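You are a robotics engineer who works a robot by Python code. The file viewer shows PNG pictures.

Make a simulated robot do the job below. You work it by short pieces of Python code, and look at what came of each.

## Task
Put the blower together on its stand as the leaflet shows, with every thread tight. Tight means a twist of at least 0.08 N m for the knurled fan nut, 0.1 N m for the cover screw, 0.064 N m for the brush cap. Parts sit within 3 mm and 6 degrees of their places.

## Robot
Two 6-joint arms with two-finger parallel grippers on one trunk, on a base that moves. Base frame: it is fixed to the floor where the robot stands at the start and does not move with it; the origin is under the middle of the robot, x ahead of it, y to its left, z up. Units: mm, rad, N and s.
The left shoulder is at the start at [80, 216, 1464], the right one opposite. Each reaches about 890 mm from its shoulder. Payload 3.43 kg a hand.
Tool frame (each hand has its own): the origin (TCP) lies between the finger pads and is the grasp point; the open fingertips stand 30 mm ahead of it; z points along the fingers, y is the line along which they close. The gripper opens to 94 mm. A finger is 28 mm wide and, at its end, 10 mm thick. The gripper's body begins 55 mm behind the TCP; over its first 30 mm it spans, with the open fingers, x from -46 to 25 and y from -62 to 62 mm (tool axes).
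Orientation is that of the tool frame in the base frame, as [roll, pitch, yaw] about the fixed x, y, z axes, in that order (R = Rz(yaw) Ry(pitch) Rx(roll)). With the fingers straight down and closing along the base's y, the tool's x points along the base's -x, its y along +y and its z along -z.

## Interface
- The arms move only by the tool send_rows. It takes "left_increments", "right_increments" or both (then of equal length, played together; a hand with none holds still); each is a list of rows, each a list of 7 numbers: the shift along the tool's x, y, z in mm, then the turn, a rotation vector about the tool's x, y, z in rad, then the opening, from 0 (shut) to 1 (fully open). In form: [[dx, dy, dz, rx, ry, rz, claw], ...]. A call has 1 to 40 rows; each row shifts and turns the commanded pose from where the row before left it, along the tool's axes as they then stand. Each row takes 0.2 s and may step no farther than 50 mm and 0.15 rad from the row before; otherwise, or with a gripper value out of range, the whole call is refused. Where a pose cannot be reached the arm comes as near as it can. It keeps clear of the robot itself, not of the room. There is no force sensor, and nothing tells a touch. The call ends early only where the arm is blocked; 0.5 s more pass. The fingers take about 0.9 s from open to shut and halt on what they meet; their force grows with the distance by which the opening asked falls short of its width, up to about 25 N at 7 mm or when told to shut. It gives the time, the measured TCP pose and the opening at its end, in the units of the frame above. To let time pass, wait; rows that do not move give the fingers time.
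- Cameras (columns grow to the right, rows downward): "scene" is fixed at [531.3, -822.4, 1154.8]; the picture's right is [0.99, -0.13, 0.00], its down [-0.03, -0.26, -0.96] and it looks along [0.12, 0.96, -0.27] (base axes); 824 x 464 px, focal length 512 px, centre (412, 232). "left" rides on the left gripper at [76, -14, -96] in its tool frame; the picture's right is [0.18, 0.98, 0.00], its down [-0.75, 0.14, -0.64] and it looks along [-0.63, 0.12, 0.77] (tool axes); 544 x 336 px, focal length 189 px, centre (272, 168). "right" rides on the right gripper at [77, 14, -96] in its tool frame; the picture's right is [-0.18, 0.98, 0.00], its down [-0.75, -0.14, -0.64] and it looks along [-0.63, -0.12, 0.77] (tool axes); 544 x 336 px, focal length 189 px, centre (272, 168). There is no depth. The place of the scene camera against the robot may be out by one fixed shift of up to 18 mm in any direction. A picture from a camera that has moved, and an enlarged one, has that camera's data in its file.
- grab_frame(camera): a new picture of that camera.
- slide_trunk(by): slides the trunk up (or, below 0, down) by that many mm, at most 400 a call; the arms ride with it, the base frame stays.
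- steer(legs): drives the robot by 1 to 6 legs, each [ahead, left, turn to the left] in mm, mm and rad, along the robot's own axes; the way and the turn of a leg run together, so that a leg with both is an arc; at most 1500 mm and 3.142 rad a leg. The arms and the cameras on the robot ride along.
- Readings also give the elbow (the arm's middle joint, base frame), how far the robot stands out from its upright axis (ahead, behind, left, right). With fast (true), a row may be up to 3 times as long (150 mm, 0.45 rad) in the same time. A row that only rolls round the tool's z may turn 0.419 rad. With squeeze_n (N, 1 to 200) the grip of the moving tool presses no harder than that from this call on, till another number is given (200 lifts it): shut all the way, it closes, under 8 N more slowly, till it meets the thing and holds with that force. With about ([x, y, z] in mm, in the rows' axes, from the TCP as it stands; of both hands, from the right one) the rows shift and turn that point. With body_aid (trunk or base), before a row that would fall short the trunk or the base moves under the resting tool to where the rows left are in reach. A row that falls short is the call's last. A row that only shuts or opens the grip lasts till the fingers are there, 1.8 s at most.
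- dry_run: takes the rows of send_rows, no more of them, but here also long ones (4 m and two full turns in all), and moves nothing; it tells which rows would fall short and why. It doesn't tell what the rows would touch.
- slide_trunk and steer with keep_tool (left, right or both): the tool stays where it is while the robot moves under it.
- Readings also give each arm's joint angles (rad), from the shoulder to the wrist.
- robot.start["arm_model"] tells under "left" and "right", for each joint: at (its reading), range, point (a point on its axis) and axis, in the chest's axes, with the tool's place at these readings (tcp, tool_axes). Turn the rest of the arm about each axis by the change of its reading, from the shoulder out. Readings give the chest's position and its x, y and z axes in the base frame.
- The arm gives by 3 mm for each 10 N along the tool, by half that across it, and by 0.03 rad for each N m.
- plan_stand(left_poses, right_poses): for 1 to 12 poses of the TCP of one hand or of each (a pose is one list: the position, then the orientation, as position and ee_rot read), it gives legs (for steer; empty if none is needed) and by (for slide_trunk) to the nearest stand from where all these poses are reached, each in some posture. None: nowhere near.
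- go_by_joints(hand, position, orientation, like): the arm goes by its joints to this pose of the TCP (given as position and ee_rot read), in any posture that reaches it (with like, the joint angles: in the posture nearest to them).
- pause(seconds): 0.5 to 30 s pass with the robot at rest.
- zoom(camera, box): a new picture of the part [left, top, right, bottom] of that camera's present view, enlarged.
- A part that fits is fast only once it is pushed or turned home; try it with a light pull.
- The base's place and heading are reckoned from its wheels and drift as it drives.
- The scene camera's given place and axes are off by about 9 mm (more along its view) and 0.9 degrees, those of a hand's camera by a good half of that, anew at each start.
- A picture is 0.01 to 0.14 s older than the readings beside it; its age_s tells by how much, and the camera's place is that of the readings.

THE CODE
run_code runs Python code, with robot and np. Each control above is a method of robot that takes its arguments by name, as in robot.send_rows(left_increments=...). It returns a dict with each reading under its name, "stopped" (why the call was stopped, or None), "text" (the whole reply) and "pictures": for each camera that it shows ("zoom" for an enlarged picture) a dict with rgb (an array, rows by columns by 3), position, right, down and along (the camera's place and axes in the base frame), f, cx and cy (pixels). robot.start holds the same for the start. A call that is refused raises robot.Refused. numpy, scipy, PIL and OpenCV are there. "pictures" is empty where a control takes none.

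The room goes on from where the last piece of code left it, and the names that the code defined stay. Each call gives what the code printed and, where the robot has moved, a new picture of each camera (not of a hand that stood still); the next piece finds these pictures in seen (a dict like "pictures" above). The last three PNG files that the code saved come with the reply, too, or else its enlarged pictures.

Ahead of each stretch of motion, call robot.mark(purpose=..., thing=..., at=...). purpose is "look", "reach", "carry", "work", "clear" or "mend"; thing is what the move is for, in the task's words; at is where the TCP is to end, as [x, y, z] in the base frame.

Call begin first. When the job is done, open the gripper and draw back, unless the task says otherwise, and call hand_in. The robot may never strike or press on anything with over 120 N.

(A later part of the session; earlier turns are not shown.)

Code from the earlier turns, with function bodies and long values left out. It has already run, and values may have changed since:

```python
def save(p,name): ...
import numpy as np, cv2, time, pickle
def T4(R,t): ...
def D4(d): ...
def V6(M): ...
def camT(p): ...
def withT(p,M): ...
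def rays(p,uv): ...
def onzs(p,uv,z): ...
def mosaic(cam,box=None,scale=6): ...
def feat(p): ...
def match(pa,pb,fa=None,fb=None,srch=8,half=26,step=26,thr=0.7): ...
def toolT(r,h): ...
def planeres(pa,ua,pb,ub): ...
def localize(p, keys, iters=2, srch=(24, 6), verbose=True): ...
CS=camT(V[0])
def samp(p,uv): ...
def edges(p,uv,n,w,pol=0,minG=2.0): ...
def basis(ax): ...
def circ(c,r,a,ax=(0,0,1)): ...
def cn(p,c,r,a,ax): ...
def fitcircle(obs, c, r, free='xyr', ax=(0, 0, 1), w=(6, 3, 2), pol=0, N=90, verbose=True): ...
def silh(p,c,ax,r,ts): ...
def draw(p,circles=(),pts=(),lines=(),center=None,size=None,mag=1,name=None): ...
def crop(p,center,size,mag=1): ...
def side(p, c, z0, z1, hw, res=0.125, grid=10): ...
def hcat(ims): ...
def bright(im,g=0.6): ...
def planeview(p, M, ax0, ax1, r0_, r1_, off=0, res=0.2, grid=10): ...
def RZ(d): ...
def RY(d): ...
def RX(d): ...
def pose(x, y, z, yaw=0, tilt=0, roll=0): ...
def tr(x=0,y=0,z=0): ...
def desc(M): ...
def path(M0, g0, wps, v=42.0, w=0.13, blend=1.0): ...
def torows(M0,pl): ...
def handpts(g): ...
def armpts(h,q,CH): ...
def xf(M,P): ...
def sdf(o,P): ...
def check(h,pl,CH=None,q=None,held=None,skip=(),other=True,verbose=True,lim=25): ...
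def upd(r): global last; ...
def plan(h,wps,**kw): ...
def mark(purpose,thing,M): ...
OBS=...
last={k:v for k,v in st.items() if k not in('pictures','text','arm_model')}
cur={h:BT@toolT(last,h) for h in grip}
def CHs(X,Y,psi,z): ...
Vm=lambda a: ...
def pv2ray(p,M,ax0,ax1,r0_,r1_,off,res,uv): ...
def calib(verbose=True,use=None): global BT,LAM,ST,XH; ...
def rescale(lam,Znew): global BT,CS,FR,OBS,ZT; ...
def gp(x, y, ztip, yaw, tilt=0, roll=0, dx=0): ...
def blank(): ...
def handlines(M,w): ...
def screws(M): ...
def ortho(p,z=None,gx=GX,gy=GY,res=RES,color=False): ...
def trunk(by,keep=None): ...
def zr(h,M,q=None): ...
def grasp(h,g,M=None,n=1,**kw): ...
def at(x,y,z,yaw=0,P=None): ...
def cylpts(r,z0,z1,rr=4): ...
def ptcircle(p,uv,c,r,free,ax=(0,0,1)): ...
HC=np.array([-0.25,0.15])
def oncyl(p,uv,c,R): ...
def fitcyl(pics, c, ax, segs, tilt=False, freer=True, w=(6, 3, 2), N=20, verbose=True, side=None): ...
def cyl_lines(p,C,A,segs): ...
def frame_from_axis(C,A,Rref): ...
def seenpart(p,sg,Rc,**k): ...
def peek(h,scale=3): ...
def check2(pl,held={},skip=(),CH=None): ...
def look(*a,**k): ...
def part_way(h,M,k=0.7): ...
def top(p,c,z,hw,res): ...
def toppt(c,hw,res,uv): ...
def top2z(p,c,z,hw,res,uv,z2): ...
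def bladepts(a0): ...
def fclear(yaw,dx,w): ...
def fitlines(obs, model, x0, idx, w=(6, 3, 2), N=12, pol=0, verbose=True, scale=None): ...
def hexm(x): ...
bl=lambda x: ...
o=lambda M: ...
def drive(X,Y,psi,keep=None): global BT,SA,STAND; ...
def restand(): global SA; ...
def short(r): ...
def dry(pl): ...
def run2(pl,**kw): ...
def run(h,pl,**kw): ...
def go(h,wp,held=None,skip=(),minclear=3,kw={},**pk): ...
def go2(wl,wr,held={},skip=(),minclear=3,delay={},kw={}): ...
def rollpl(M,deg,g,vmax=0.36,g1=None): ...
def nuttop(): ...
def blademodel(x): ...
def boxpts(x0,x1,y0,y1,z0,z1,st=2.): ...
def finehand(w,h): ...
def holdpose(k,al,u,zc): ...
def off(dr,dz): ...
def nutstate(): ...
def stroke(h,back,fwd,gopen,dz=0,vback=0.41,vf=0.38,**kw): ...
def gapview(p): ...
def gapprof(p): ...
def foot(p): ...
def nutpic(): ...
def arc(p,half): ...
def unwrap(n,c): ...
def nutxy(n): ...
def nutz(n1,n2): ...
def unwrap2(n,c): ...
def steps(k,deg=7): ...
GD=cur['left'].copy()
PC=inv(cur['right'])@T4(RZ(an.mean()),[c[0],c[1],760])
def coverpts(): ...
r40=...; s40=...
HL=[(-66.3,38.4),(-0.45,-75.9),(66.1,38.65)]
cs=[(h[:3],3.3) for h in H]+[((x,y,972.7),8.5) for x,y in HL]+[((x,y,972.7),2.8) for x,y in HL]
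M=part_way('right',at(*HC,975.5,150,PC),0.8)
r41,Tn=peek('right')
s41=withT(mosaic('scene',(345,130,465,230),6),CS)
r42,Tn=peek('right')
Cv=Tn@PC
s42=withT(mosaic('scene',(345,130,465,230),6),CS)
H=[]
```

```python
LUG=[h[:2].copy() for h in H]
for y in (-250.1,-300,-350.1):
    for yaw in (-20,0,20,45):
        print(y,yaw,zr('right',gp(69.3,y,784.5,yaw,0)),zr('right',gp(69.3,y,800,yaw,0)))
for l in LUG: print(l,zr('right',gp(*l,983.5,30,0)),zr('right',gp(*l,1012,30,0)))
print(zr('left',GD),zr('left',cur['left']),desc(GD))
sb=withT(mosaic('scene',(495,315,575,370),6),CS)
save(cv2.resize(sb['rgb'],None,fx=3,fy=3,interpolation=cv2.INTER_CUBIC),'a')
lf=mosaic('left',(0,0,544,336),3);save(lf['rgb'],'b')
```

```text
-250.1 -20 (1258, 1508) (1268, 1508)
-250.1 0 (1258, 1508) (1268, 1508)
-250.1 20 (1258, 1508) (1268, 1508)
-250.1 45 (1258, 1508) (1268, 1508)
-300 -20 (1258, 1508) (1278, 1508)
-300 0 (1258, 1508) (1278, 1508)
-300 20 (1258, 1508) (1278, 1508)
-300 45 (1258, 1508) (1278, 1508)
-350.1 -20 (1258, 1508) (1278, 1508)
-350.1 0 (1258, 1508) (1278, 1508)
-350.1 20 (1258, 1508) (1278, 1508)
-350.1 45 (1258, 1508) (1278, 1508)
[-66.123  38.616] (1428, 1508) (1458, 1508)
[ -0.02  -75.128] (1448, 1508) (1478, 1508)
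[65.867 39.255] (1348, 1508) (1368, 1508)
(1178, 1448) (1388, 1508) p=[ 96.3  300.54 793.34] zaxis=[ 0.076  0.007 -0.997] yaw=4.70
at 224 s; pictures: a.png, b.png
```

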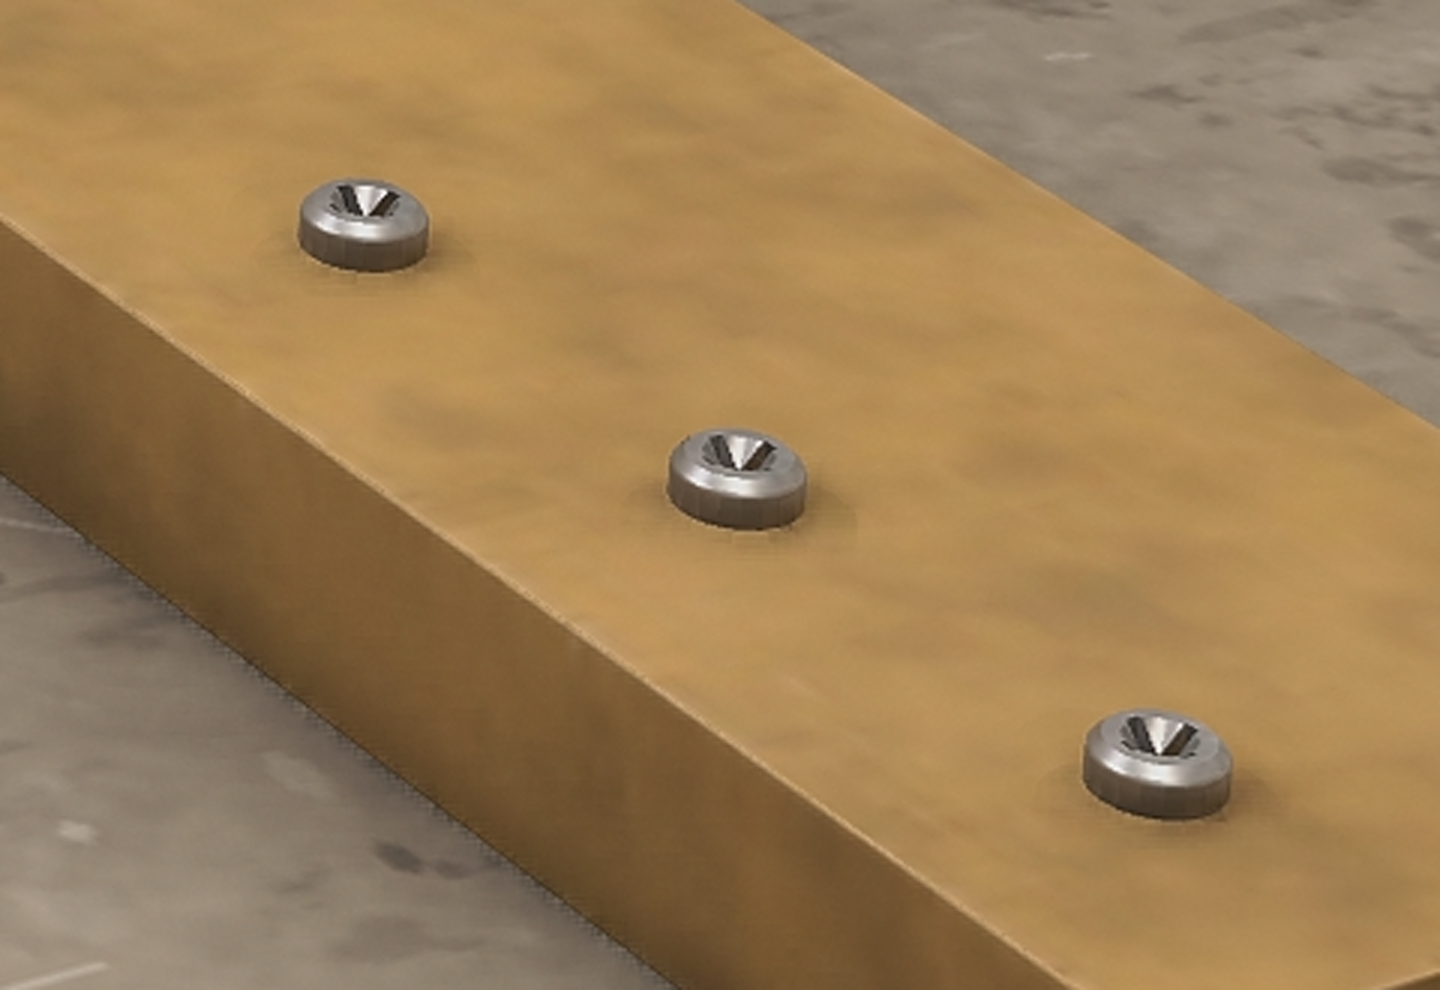

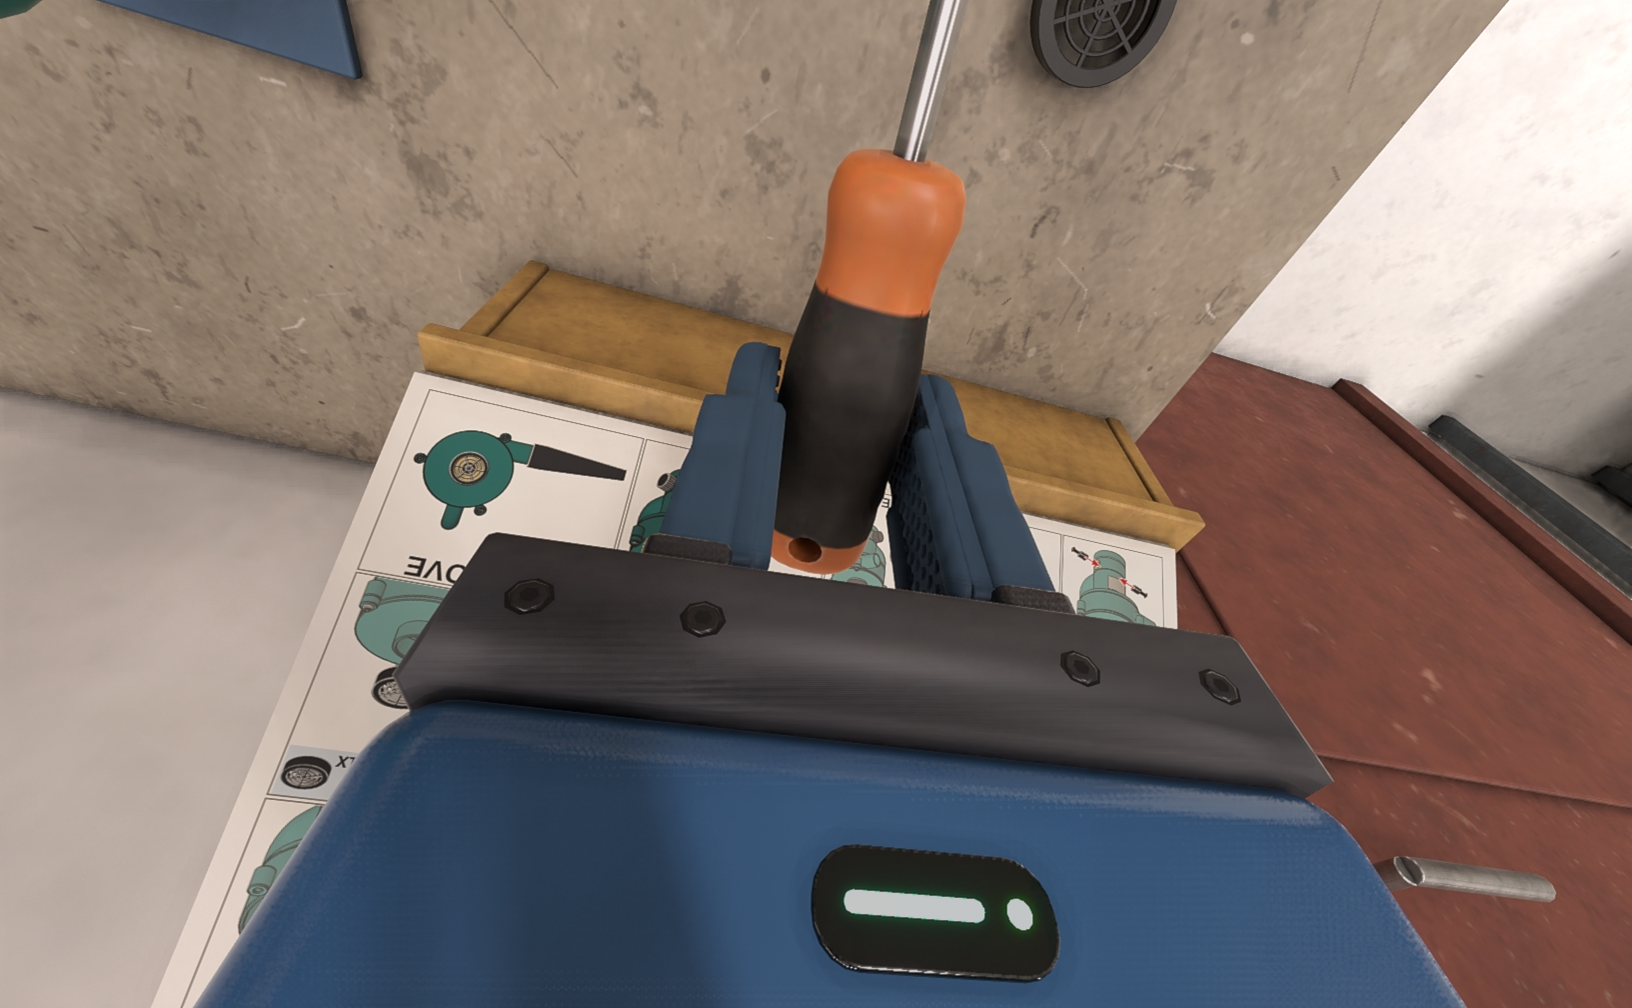

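```python
OBS.pop('nutin');OBS['cover']=('c',0,0.5,68.5,920,977.5);OBS['inlet']=('c',0,0.5,26.3,970,997.2)
for i,l in enumerate(LUG): OBS['lug%d'%(i+1)]=('c',l[0],l[1],8.7,950,983.2)
SC=[(69.3,-250.1),(69.3,-300),(69.3,-350.1)]
M0=cur['right']@tr(0,0,-5.5)
mark('clear','cover',M0@tr(0,0,-25))
pl=[(M0,0),(M0,0.72)]
r=run('right',pl)
Mh=gp(*SC[0],797,110)
mark('reach','cover screw',gp(*SC[0],784.4,110))
r=go('right',[(M0@tr(0,0,-26),.72,.7),(gp(25,-135,1000,70),.4),(gp(62,-235,900,95),.26),(gp(*SC[0],830,110),.26),(Mh,.26,.6)],minclear=1)
if r:
    r43=look('right');s43=withT(mosaic('scene',(480,280,560,345),6),CS)
    save(r43['rgb'],'a');save(cv2.resize(s43['rgb'],None,fx=2,fy=2),'b')
```

```text
t 225.0 right read p=[  -0.18    0.44 1012.31] zaxis=[-0.008  0.002 -1.   ] yaw=46.77 w 67.5
right rows 13 unreach [] q_end [-0.25  0.38  0.    0.81 -0.   -1.19 -1.66] maxdq 0.21 
  near {('hand', 'rim'): (23.2, 0), ('hand', 'lug1'): (23.4, 0), ('hand', 'cover'): (5.7, 0), ('hand', 'inlet'): (3.8, 1), ('hand', 'lug2'): (18.7, 3), ('hand', 'block'): (12.6, 12)}
t 228.2 right read p=[  69.17 -249.03  829.36] zaxis=[ 0.001  0.003 -1.   ] yaw=109.97 w 25.2
loc n 734 med 0.039 sd [0.01 0.01 0.  ]
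right seen p=[  68.88 -249.71  828.44] zaxis=[-0.     0.001 -1.   ] yaw=109.91 diff(tool) [-0.51  0.26 -1.44] [ 0.    -0.001  0.002]
at 228 s; pictures: scene, right, a.png, b.png
```

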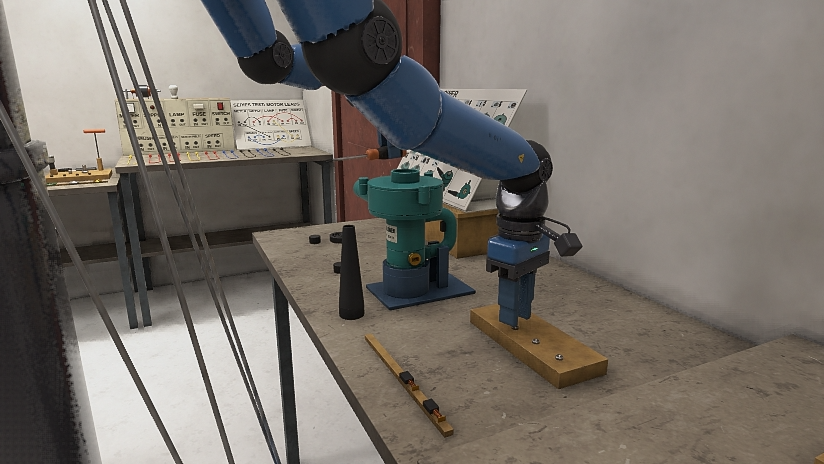

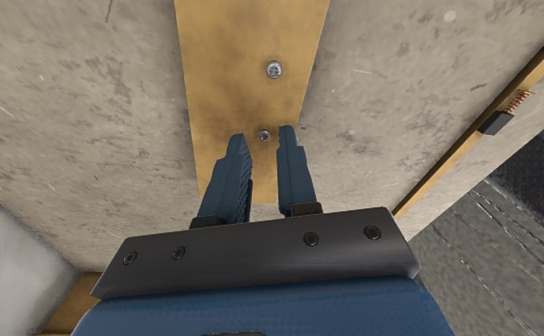

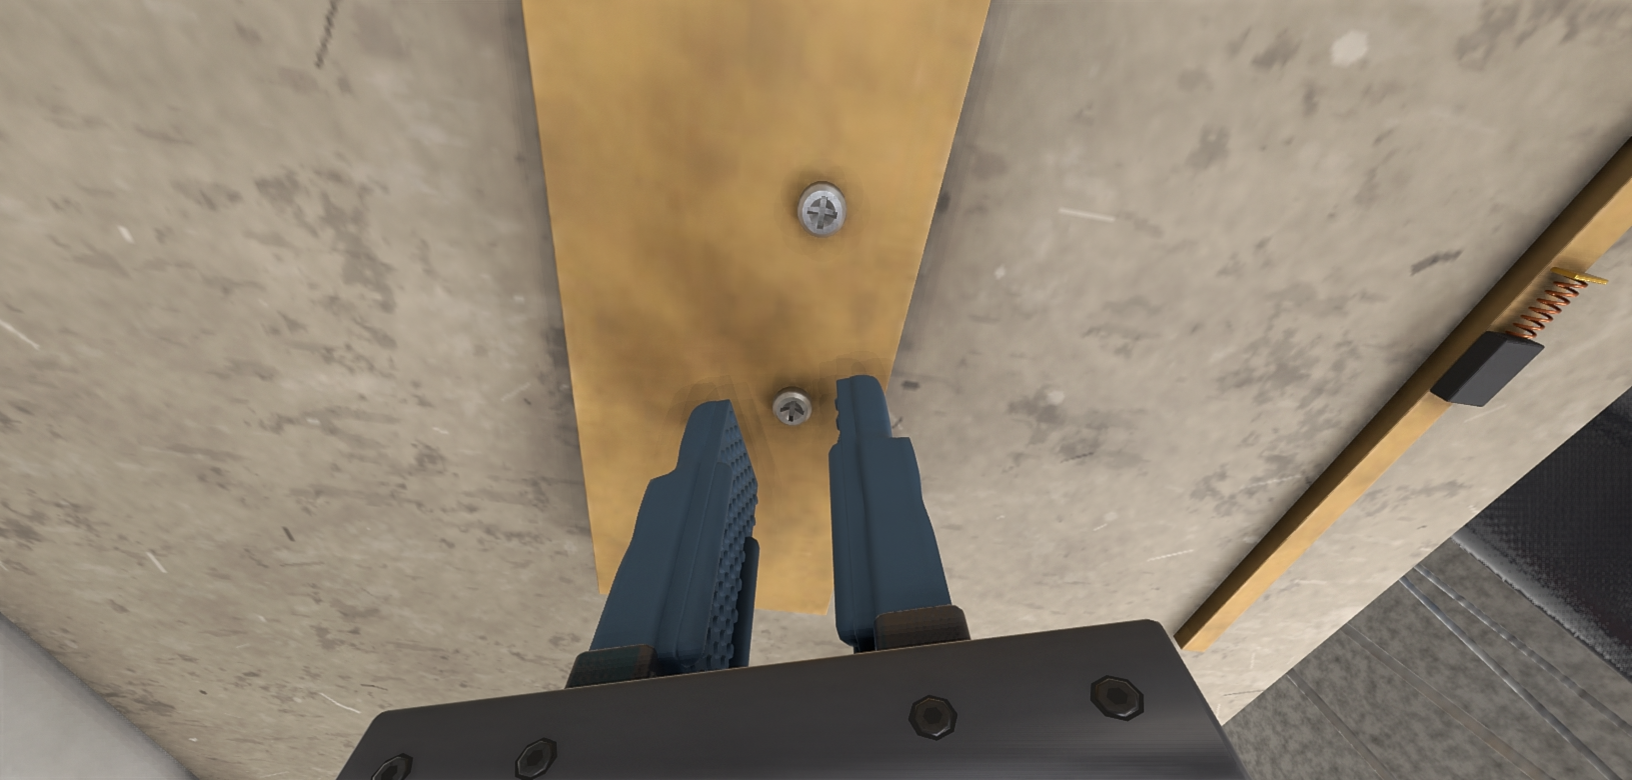

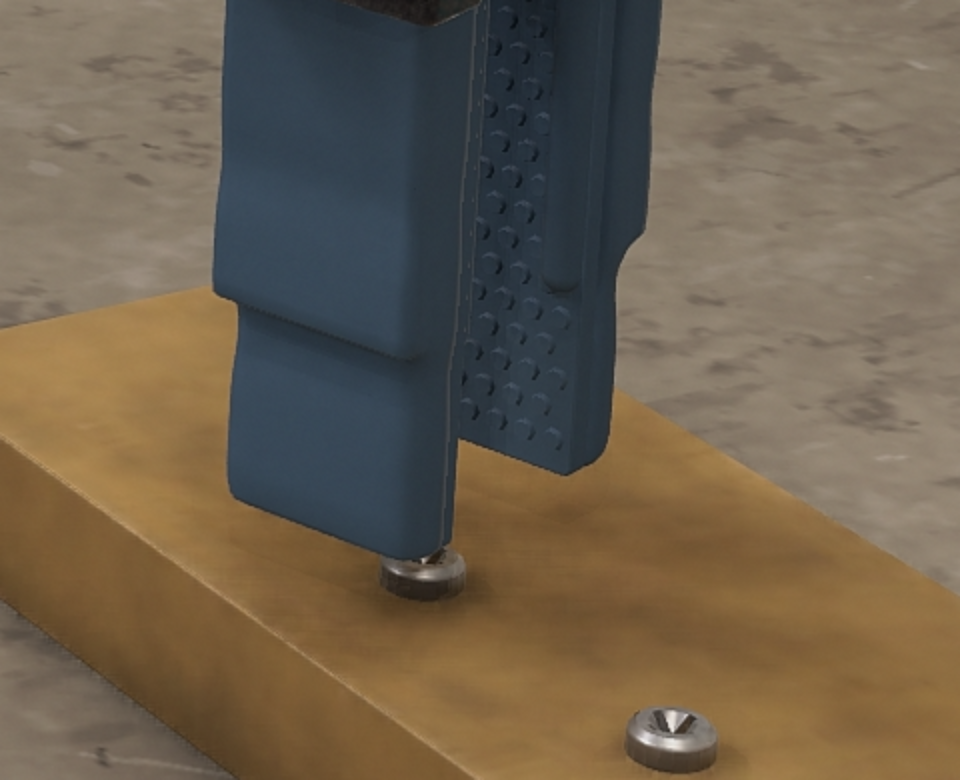

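```python
r43z=withT(mosaic('right',(235,45,305,160),6),camT(r43))
x1=fitcircle([(r43z,(-200,20)),(sb,(170,310))],(*SC[0],784),5.5,'xyz',w=(6,4,3))
x2=fitcircle([(r43z,(0,360))],(*SC[1],786.5),5.5,'xyr',w=(6,4,3))
x3=fitcircle([(r43z,(20,200))],(*SC[0],786.5),5.5,'xy',w=(6,4,3))
cs=[((*SC[i],z),5.5) for i in (0,1,2) for z in (784,786.6)]
save(hcat([draw(r43z,cs,center=(*SC[0],786),size=160,mag=4),draw(r43z,cs,center=(*SC[1],786),size=160,mag=4)]),'a')
save(hcat([side(sb,SC[i],778,794,9,res=0.03,grid=2) for i in (0,1)]),'b')
```

```text
circle [  69.68 -250.3   784.07    5.5 ] n 161 med 0.15
circle [  69.65 -300.37  786.5     5.38] n 90 med 0.28
circle [  69.72 -250.52  786.5     5.5 ] n 84 med 0.55
at 228 s; pictures: a.png, b.png
```

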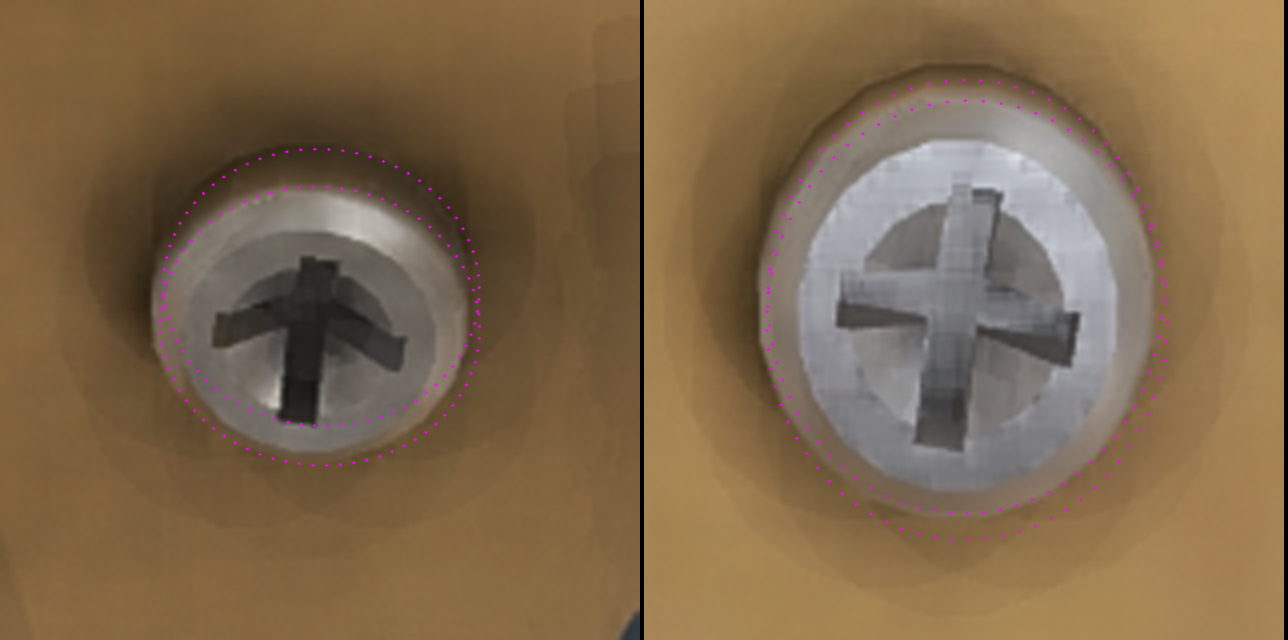

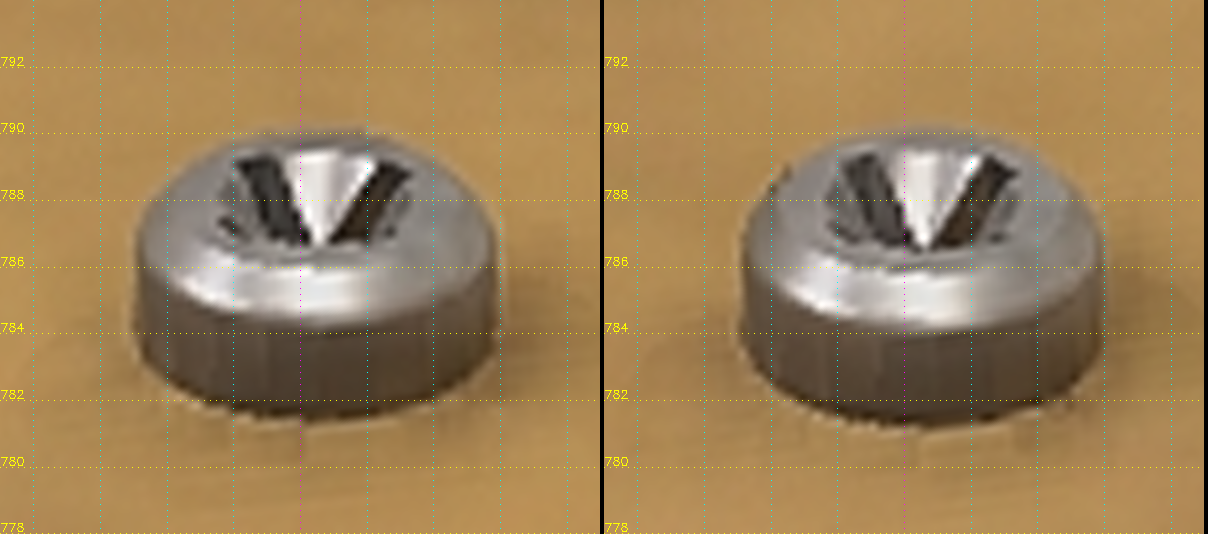

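```python
SC=[(69.7,-250.35),(69.65,-300.35),(69.7,-350.35)]
M=part_way('right',gp(*SC[0],784.2,110),0.85)
r=go('right',[(M,.2,.3)],skip=list(OBS))
r44=look('right');print(xf(cur['right'],np.array([0,0,30.])))
s44=withT(mosaic('scene',(490,300,545,345),6),CS);save(cv2.resize(s44['rgb'],None,fx=3,fy=3),'b')
```

```text
right rows 3 unreach [] q_end [-0.25  0.42  0.    0.71 -0.   -1.12 -1.66] maxdq 0.07 
  near {}
t 229.3 right read p=[  68.76 -249.64  816.36] zaxis=[-0.002  0.002 -1.   ] yaw=109.97 w 18.8
loc n 659 med 0.04 sd [0.01 0.01 0.  ]
right seen p=[  68.92 -250.43  815.52] zaxis=[-0.002  0.001 -1.   ] yaw=109.90 diff(tool) [-0.19  0.76 -1.32] [-0.001 -0.002  0.002]
[  68.871 -250.396  785.52 ]
at 229 s; pictures: scene, right, a.png, b.png
```

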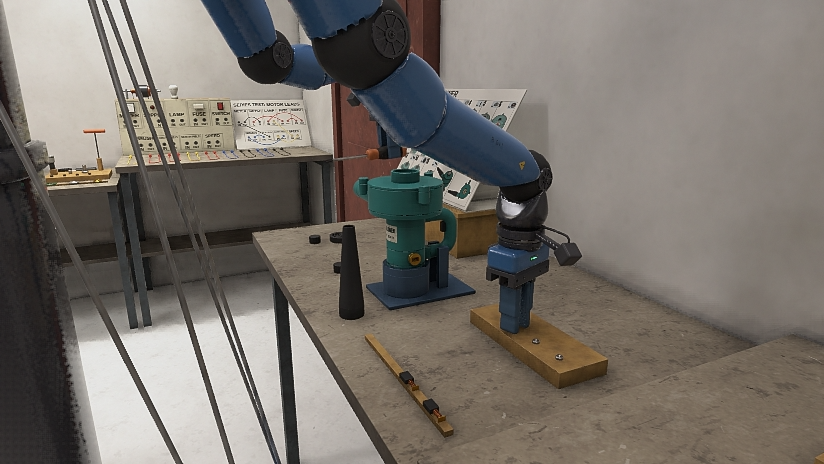

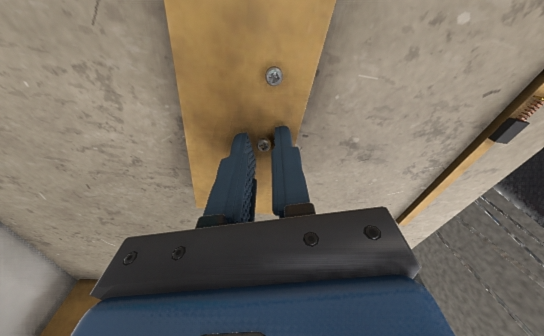

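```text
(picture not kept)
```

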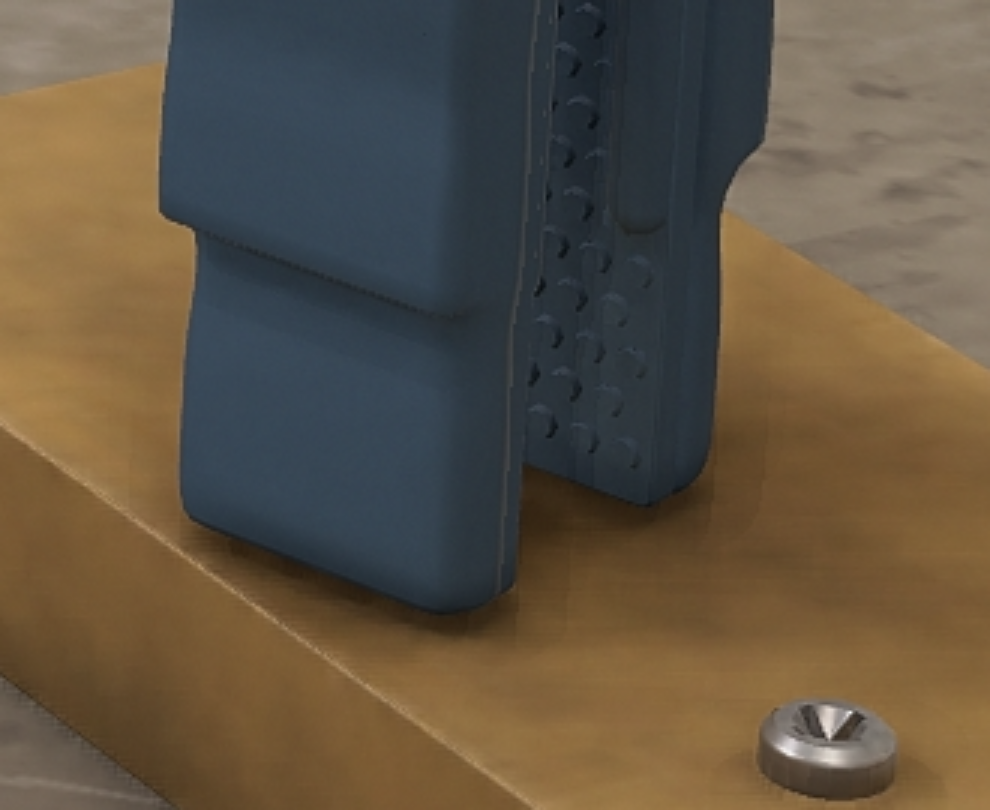

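```python
M=gp(*SC[0],784.0,110)
r=run('right',[(M,.2),(M,0.0)])
r45,Tn=peek('right');print(xf(Tn,np.array([0,0,30.])))
r45z=withT(mosaic('right',(235,115,295,175),6),camT(r45));save(cv2.resize(r45z['rgb'],None,fx=2,fy=2),'b')
```

```text
t 230.2 right read p=[  70.78 -249.55  815.26] zaxis=[-0.001  0.003 -1.   ] yaw=110.37 w 9.1
loc n 665 med 0.044 sd [0.01 0.01 0.01]
right seen p=[  69.75 -250.11  814.8 ] zaxis=[-0.001  0.001 -1.   ] yaw=110.41 diff(tool) [-0.2  -0.13 -0.8 ] [-0.    -0.001 -0.007]
[  69.729 -250.08   784.796]
at 230 s; pictures: scene, right, a.png, b.png
```

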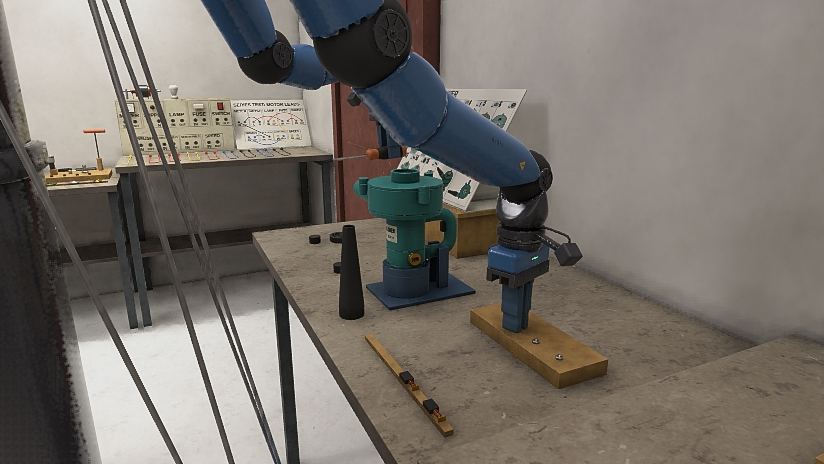

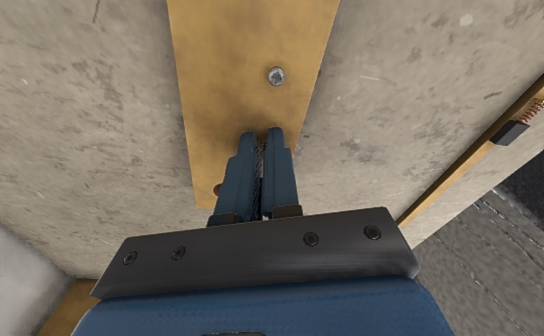

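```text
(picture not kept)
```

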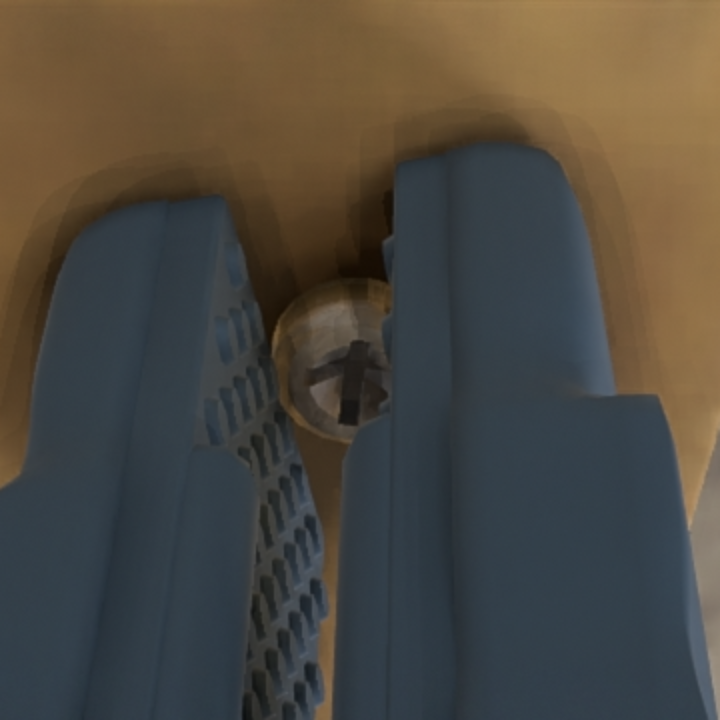

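```python
mark('carry','cover screw',gp(*LUG[1],990,170))
r=go('right',[(gp(*SC[0],818,110),0,.35)],skip=list(OBS))
r46=look('right');print(xf(cur['right'],np.array([0,0,30.])))
r46z=withT(mosaic('right',(235,105,295,165),6),camT(r46))
s46=withT(mosaic('scene',(490,285,545,335),6),CS)
save(hcat([cv2.resize(r46z['rgb'],None,fx=2,fy=2),side(s46,SC[0],785,830,20,res=0.06,grid=5)]),'b')
```

```text
right rows 5 unreach [] q_end [-0.25  0.34  0.    0.95 -0.   -1.29 -1.66] maxdq 0.09 
  near {}
t 231.5 right read p=[  70.2  -250.73  847.46] zaxis=[-0.003  0.002 -1.   ] yaw=110.37 w 9.1
loc n 911 med 0.043 sd [0.01 0.01 0.  ]
right seen p=[  69.68 -250.01  847.71] zaxis=[-0.002  0.001 -1.   ] yaw=110.41 diff(tool) [-0.33 -0.1   0.29] [-0.001 -0.001 -0.007]
[  69.626 -249.99   817.709]
at 231 s; pictures: scene, right, a.png, b.png
```

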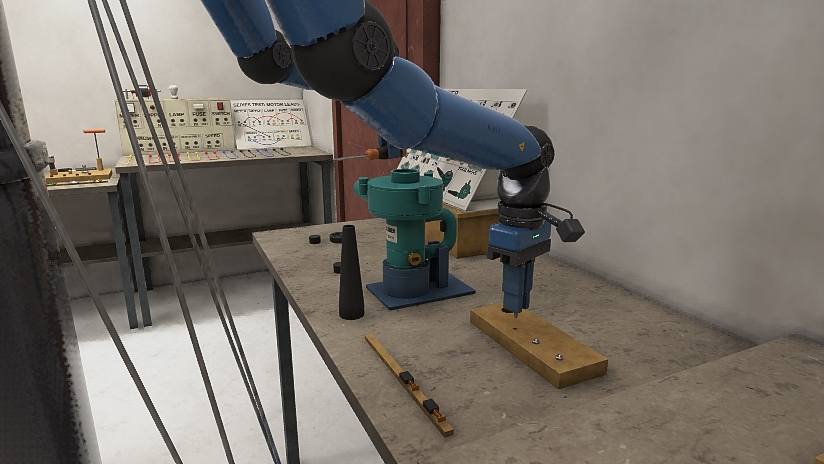

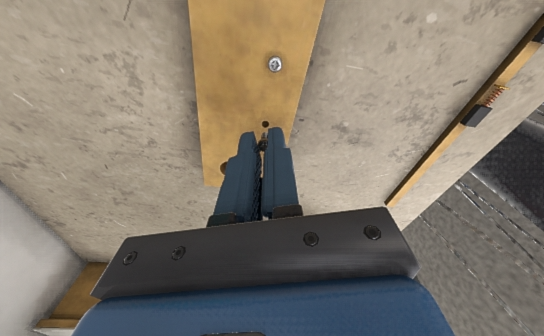

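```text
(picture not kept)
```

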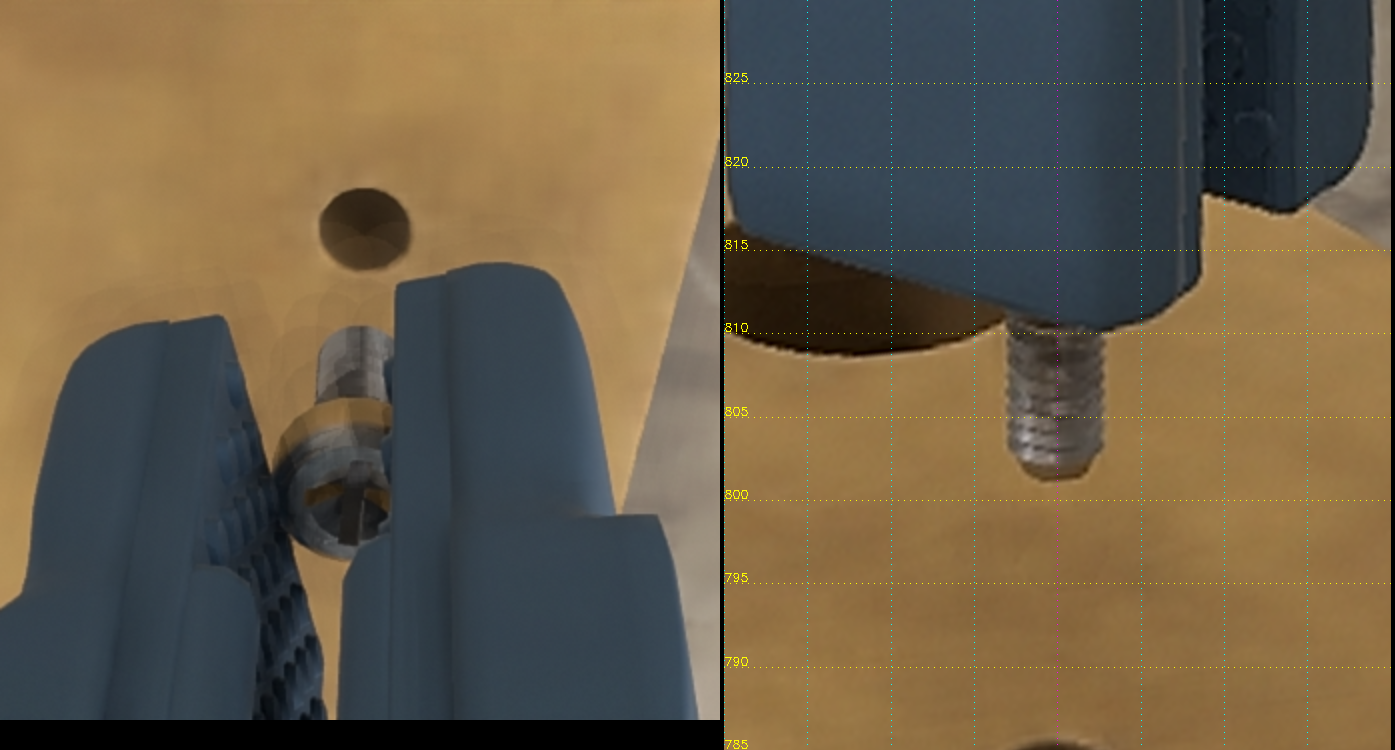

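```python
C,A,rr=fitcyl([s46],(69.6,-250.2,803.5),(0,0,1),[(0,6,2.9)],tilt=False,w=(4,3,2))
tipc=xf(cur['right'],np.array([0,0,45.6]));print(tipc)
save(hcat([draw(r46z,[(tipc+[0,0,1],2.95),(tipc+[0,0,14.7],5.5),(tipc+[0,0,17.4],5.5)],center=tipc+[0,0,8],size=200,mag=4),draw(s46,[(tipc+[0,0,1],2.95),(tipc,2.0)],center=tipc+[0,0,8],size=160,mag=5)]),'a')
SP=np.array([[0,0,33,3],[0,0,42.5,3.]])
Mh=gp(*LUG[1],1003.5,192)
r=go('right',[(gp(60,-225,900,128),0),(gp(25,-135,1008,165),0),(gp(*LUG[1],1012,188),0),(Mh,0,.5)],held=SP,minclear=2,w=0.14)
if r:
    r47=look('right');print(xf(cur['right'],np.array([0,0,45.6])),LUG[1])
    r47z=withT(mosaic('right',(235,105,295,165),6),camT(r47))
    s47=withT(mosaic('scene',(400,160,450,210),6),CS)
    save(hcat([cv2.resize(r47z['rgb'],None,fx=2,fy=2),side(s47,LUG[1],970,1015,20,res=0.06,grid=5)]),'b')
```

```text
cyl [  69.62 -250.22  803.5 ] [0. 0. 1.] [2.85] n 44 med 0.06
[  69.598 -249.978  802.109]
right rows 13 unreach [] q_end [-0.66  0.33  0.    1.55  0.   -1.88 -2.68] maxdq 0.16 
  near {('held', 'block'): (23.3, 0), ('held', 'lug2'): (4.8, 12), ('held', 'rim'): (16.3, 12), ('held', 'cover'): (12.3, 12), ('hand', 'lug2'): (19.3, 12)}
t 234.5 right read p=[   2.03  -75.73 1032.6 ] zaxis=[ 0.002  0.003 -1.   ] yaw=-168.39 w 9.1
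loc n 1211 med 0.035 sd [0.01 0.02 0.01]
right seen p=[   0.55  -74.5  1033.45] zaxis=[ 0.004  0.002 -1.   ] yaw=-168.32 diff(tool) [ 0.68 -0.49  0.05] [0.001 0.005 0.006]
[  0.752 -74.403 987.849] [ -0.02  -75.128]
at 234 s; pictures: scene, right, a.png, b.png
```

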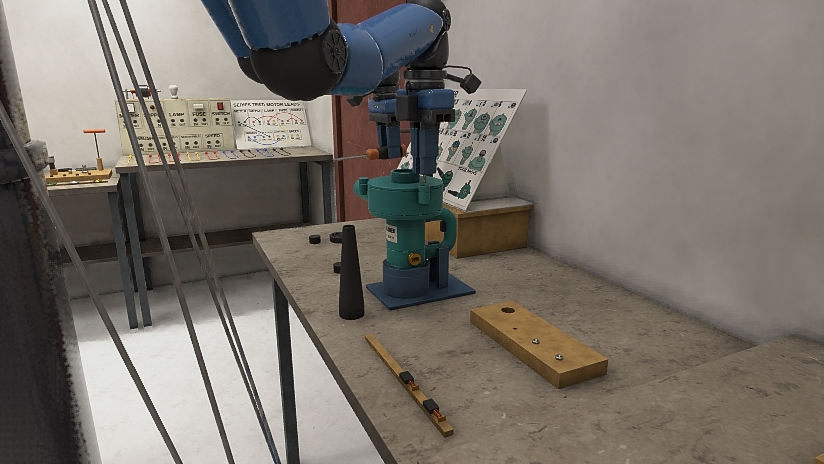

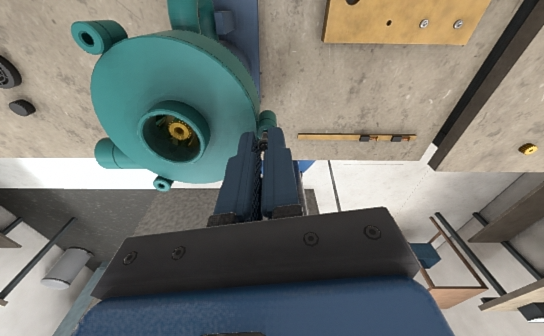

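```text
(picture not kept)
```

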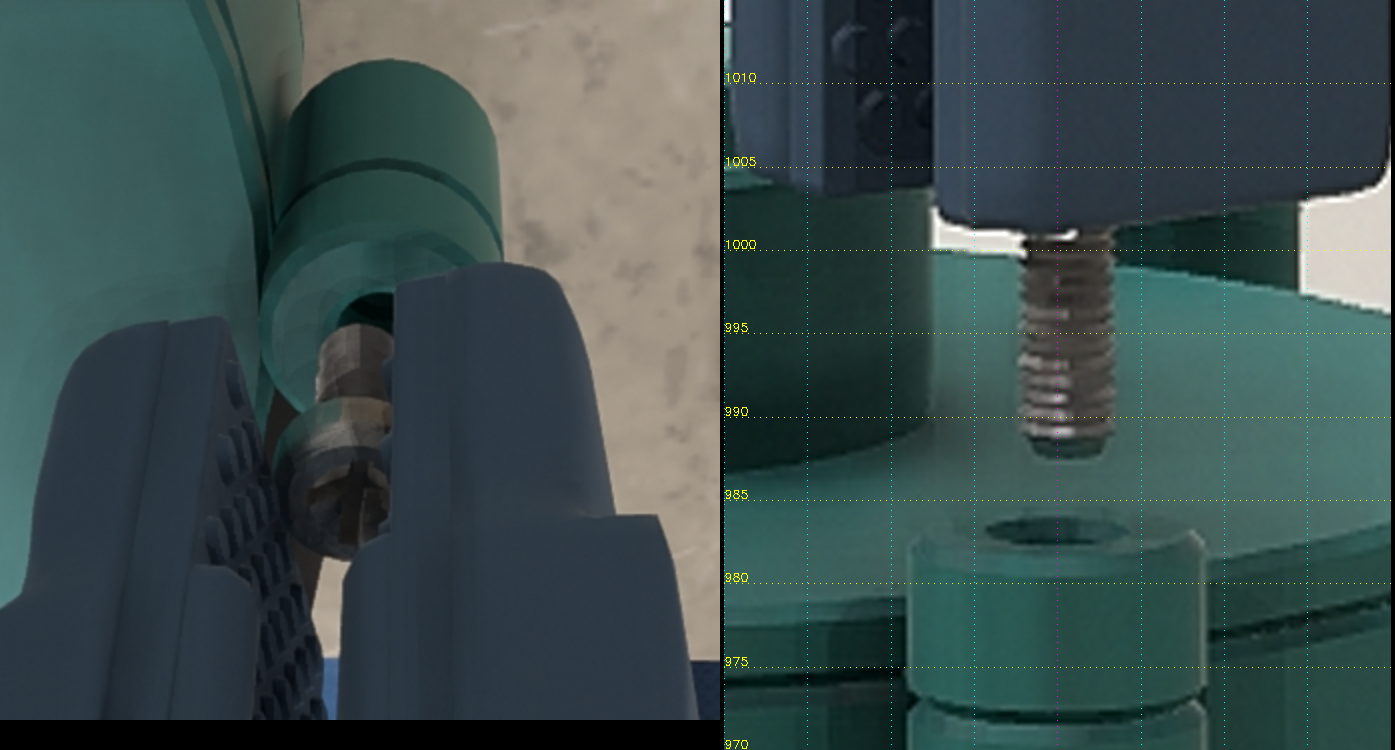

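```python
x=fitcircle([(r47,(0,360))],(*LUG[2],982.3),3.3,'xy',w=(4,3,2))
x=fitcircle([(r47,(0,360))],(*LUG[0],982.3),3.3,'xy',w=(4,3,2))
x=fitcircle([(r47z,(-40,110))],(*LUG[1],982.2),8.9,'xy',w=(4,3,2))
x=fitcircle([(r47z,(-60,70))],(*LUG[1],973.9),8.9,'xy',w=(4,3,2))
x=fitcircle([(r47,(0,360))],(*LUG[2],982.2),8.9,'xyr',w=(4,3,2))
C,A,rr=fitcyl([s47],(*LUG[1],975),(0,0,1),[(0,6,8.9)],w=(4,3,2))
C,A,rr=fitcyl([s47],(*LUG[1],990),(0,0,1),[(0,8,2.9)],w=(6,3,2))
tipc=xf(cur['right'],np.array([0,0,45.6]))
save(draw(r47z,[((*LUG[1],982.2),8.9),((*LUG[1],983),4.2),((*LUG[1],982.2),3.3),(tipc+[0,0,1],2.95)],center=tipc,size=220,mag=4),'a')
```

```text
circle [ 65.85  38.1  982.3    3.3 ] n 90 med 0.27
circle [-66.11  38.6  982.3    3.3 ] n 90 med 0.19
circle [ -0.01 -75.17 982.2    8.9 ] n 29 med 0.66
circle [ -0.49 -75.62 973.9    8.9 ] n 62 med 0.6
circle [ 65.82  38.17 982.2    8.95] n 87 med 0.12
cyl [ -0.06 -75.11 975.  ] [0. 0. 1.] [9.02] n 44 med 0.04
cyl [  0.45 -75.36 990.  ] [0. 0. 1.] [2.61] n 42 med 0.18
at 234 s; pictures: a.png
```

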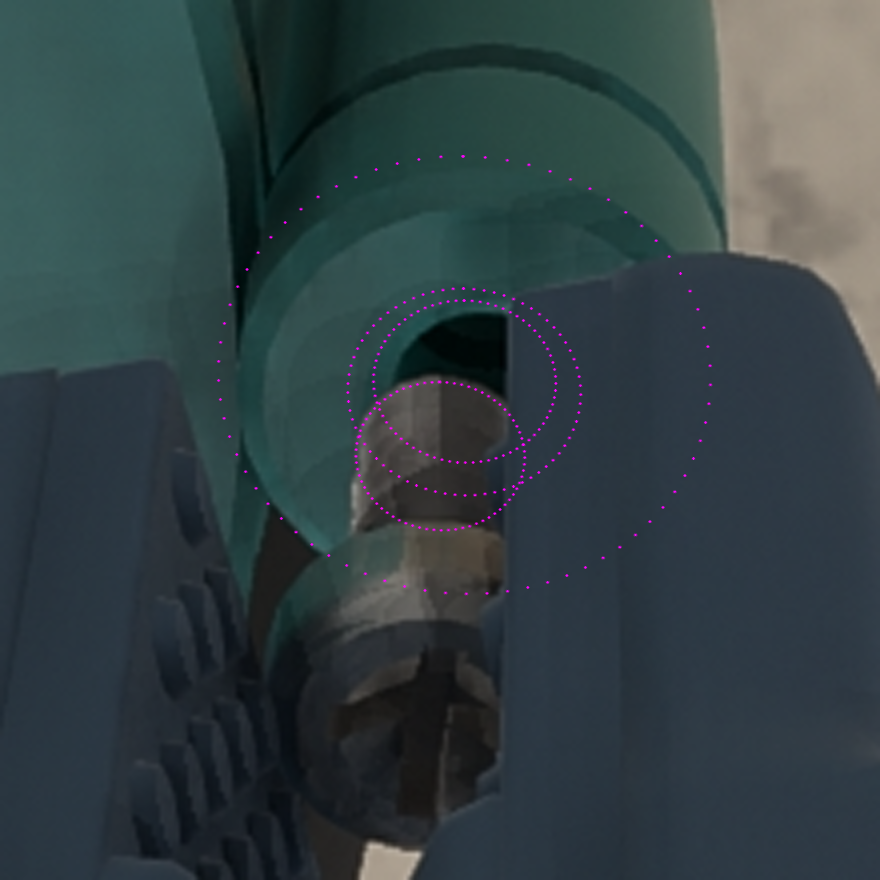

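```python
LUG=[np.array([-66.2,38.5]),np.array([-0.45,-75.85]),np.array([65.9,38.3])]
M1=gp(*LUG[1],1001,192);M2=gp(*LUG[1],986.0,192)
r=run('right',[(gp(*LUG[1],1002.5,192),0),(M1,0),(M1,0)]+path(M1,0,[(M2,0,.12)]))
def scr(i,box,nm='b',z0=970,z1=1000):
    p,Tn=peek('right');print('tips',xf(Tn,np.array([0,0,30.])).round(2),'cmd',xf(cur['right'],np.array([0,0,30.])).round(2))
    pz=withT(mosaic('right',(235,105,295,165),6),camT(p))
    s=withT(mosaic('scene',box,6),CS)
    save(hcat([bright(cv2.resize(pz['rgb'],None,fx=2,fy=2),.7),side(s,LUG[i],z0,z1,18,res=0.045,grid=5)]),nm)
    return p,Tn,pz,s
r48,Tn,r48z,s48=scr(1,(400,160,450,210))
```

```text
t 236.2 right read p=[  -0.87  -77.52 1017.6 ] zaxis=[-0.001 -0.005 -1.   ] yaw=-167.81 w 9.1
loc n 1091 med 0.037 sd [0.01 0.02 0.01]
right seen p=[  -0.83  -75.89 1018.08] zaxis=[ 0.001 -0.006 -1.   ] yaw=-167.84 diff(tool) [-0.38 -0.04 -2.08] [-0.006 -0.001 -0.003]
tips [ -0.81 -76.06 988.08] cmd [ -0.45 -75.85 986.  ]
at 236 s; pictures: scene, right, a.png, b.png
```

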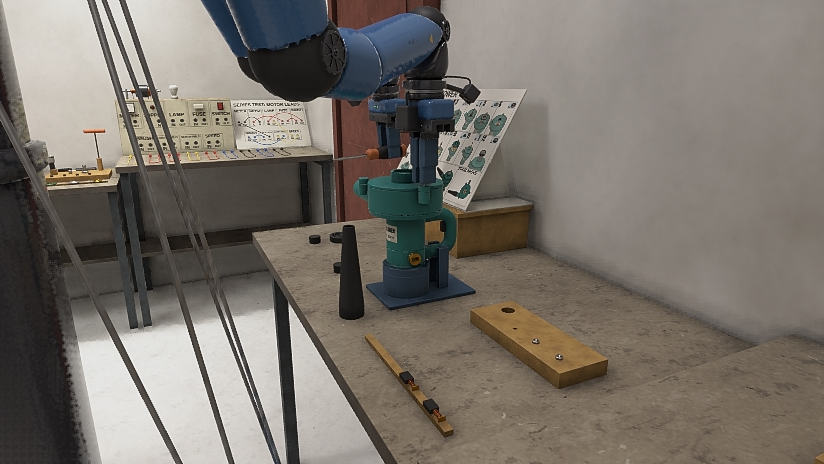

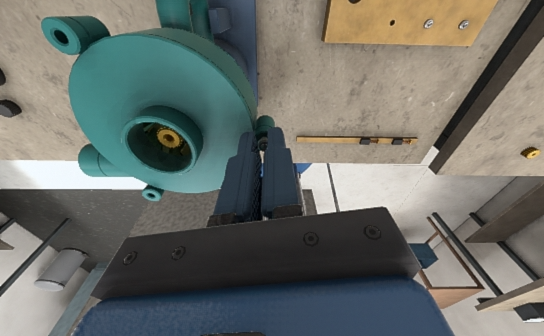

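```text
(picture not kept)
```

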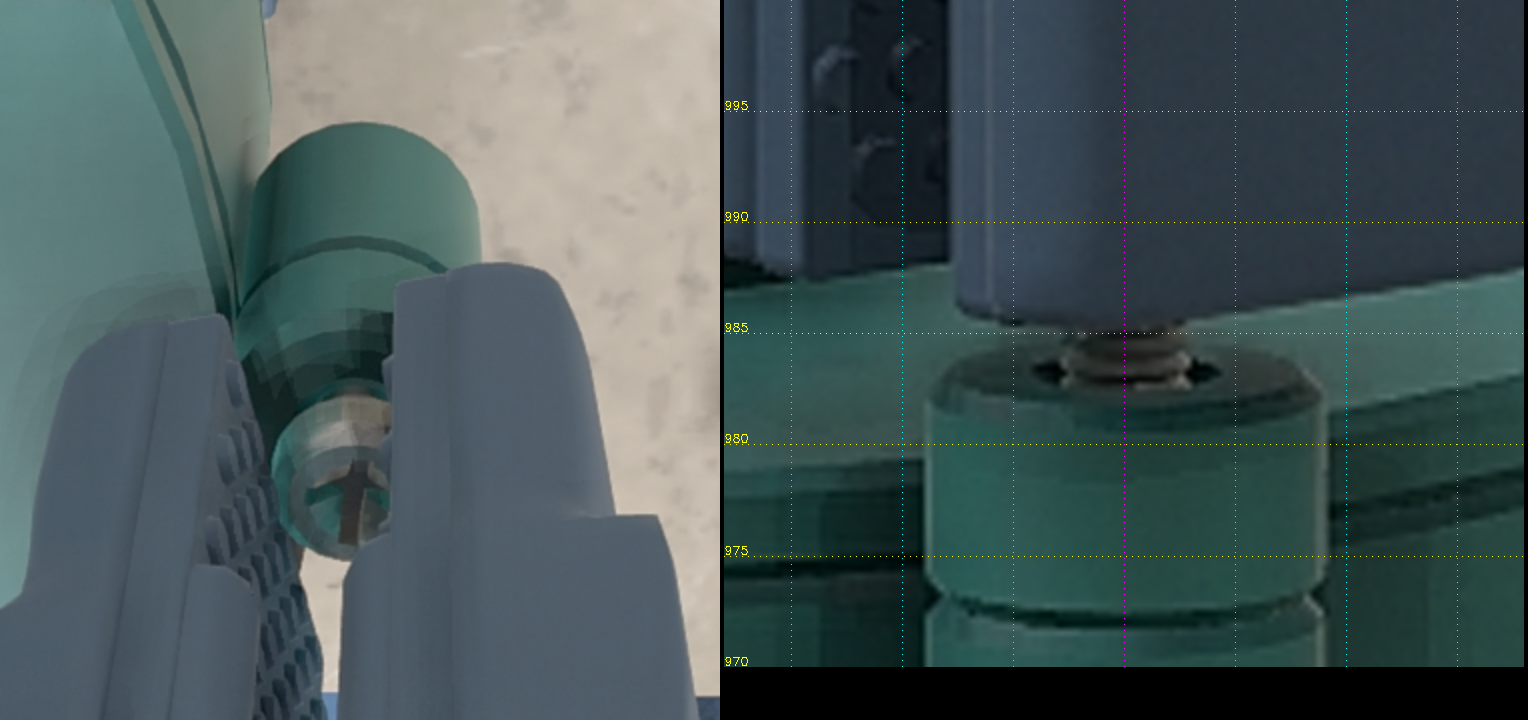

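```python
print(last["right joints allow a turn about the tool's z of"],last['right_joint angles'],robot.start['arm_model']['right'].keys() if isinstance(robot.start['arm_model']['right'],dict) else '')
mark('work','cover screw',gp(*LUG[1],984,0))
pl=rollpl(cur['right'],318,0.0,0.38)
ok,b,qs=check('right',pl,skip=['lug2'])
if dry({'right':pl}): r=run('right',pl)
print(last["right joints allow a turn about the tool's z of"],last['right_joint angles'])
r49,Tn,r49z,s49=scr(1,(400,160,450,210))
```

```text
[5.585, -0.175] [-0.661, 0.323, 0.0, 1.513, -0.005, -1.84, -2.681] dict_keys(['at', 'range', 'point', 'axis', 'slides', 'tcp', 'tool_axes'])
right rows 16 unreach [] q_end [-0.66  0.32  0.    1.51  0.   -1.83  2.87] maxdq 0.37 
  near {('hand', 'rim'): (12.1, 14), ('hand', 'cover'): (7.5, 0)}
t 239.7 right read p=[  -0.24  -76.57 1018.1 ] zaxis=[-0.003 -0.006 -1.   ] yaw=-126.10 w 9.1
[0.0, -5.76] [-0.66, 0.323, 0.0, 1.511, -0.003, -1.84, 2.873]
loc n 738 med 0.034 sd [0.02 0.02 0.02]
right seen p=[  -0.77  -75.99 1017.25] zaxis=[-0.002 -0.006 -1.   ] yaw=-126.04 diff(tool) [-0.3  -0.17 -1.25] [-0.002 -0.006  0.001]
tips [ -0.82 -76.18 987.25] cmd [ -0.45 -75.85 986.  ]
at 240 s; pictures: scene, right, a.png, b.png
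```

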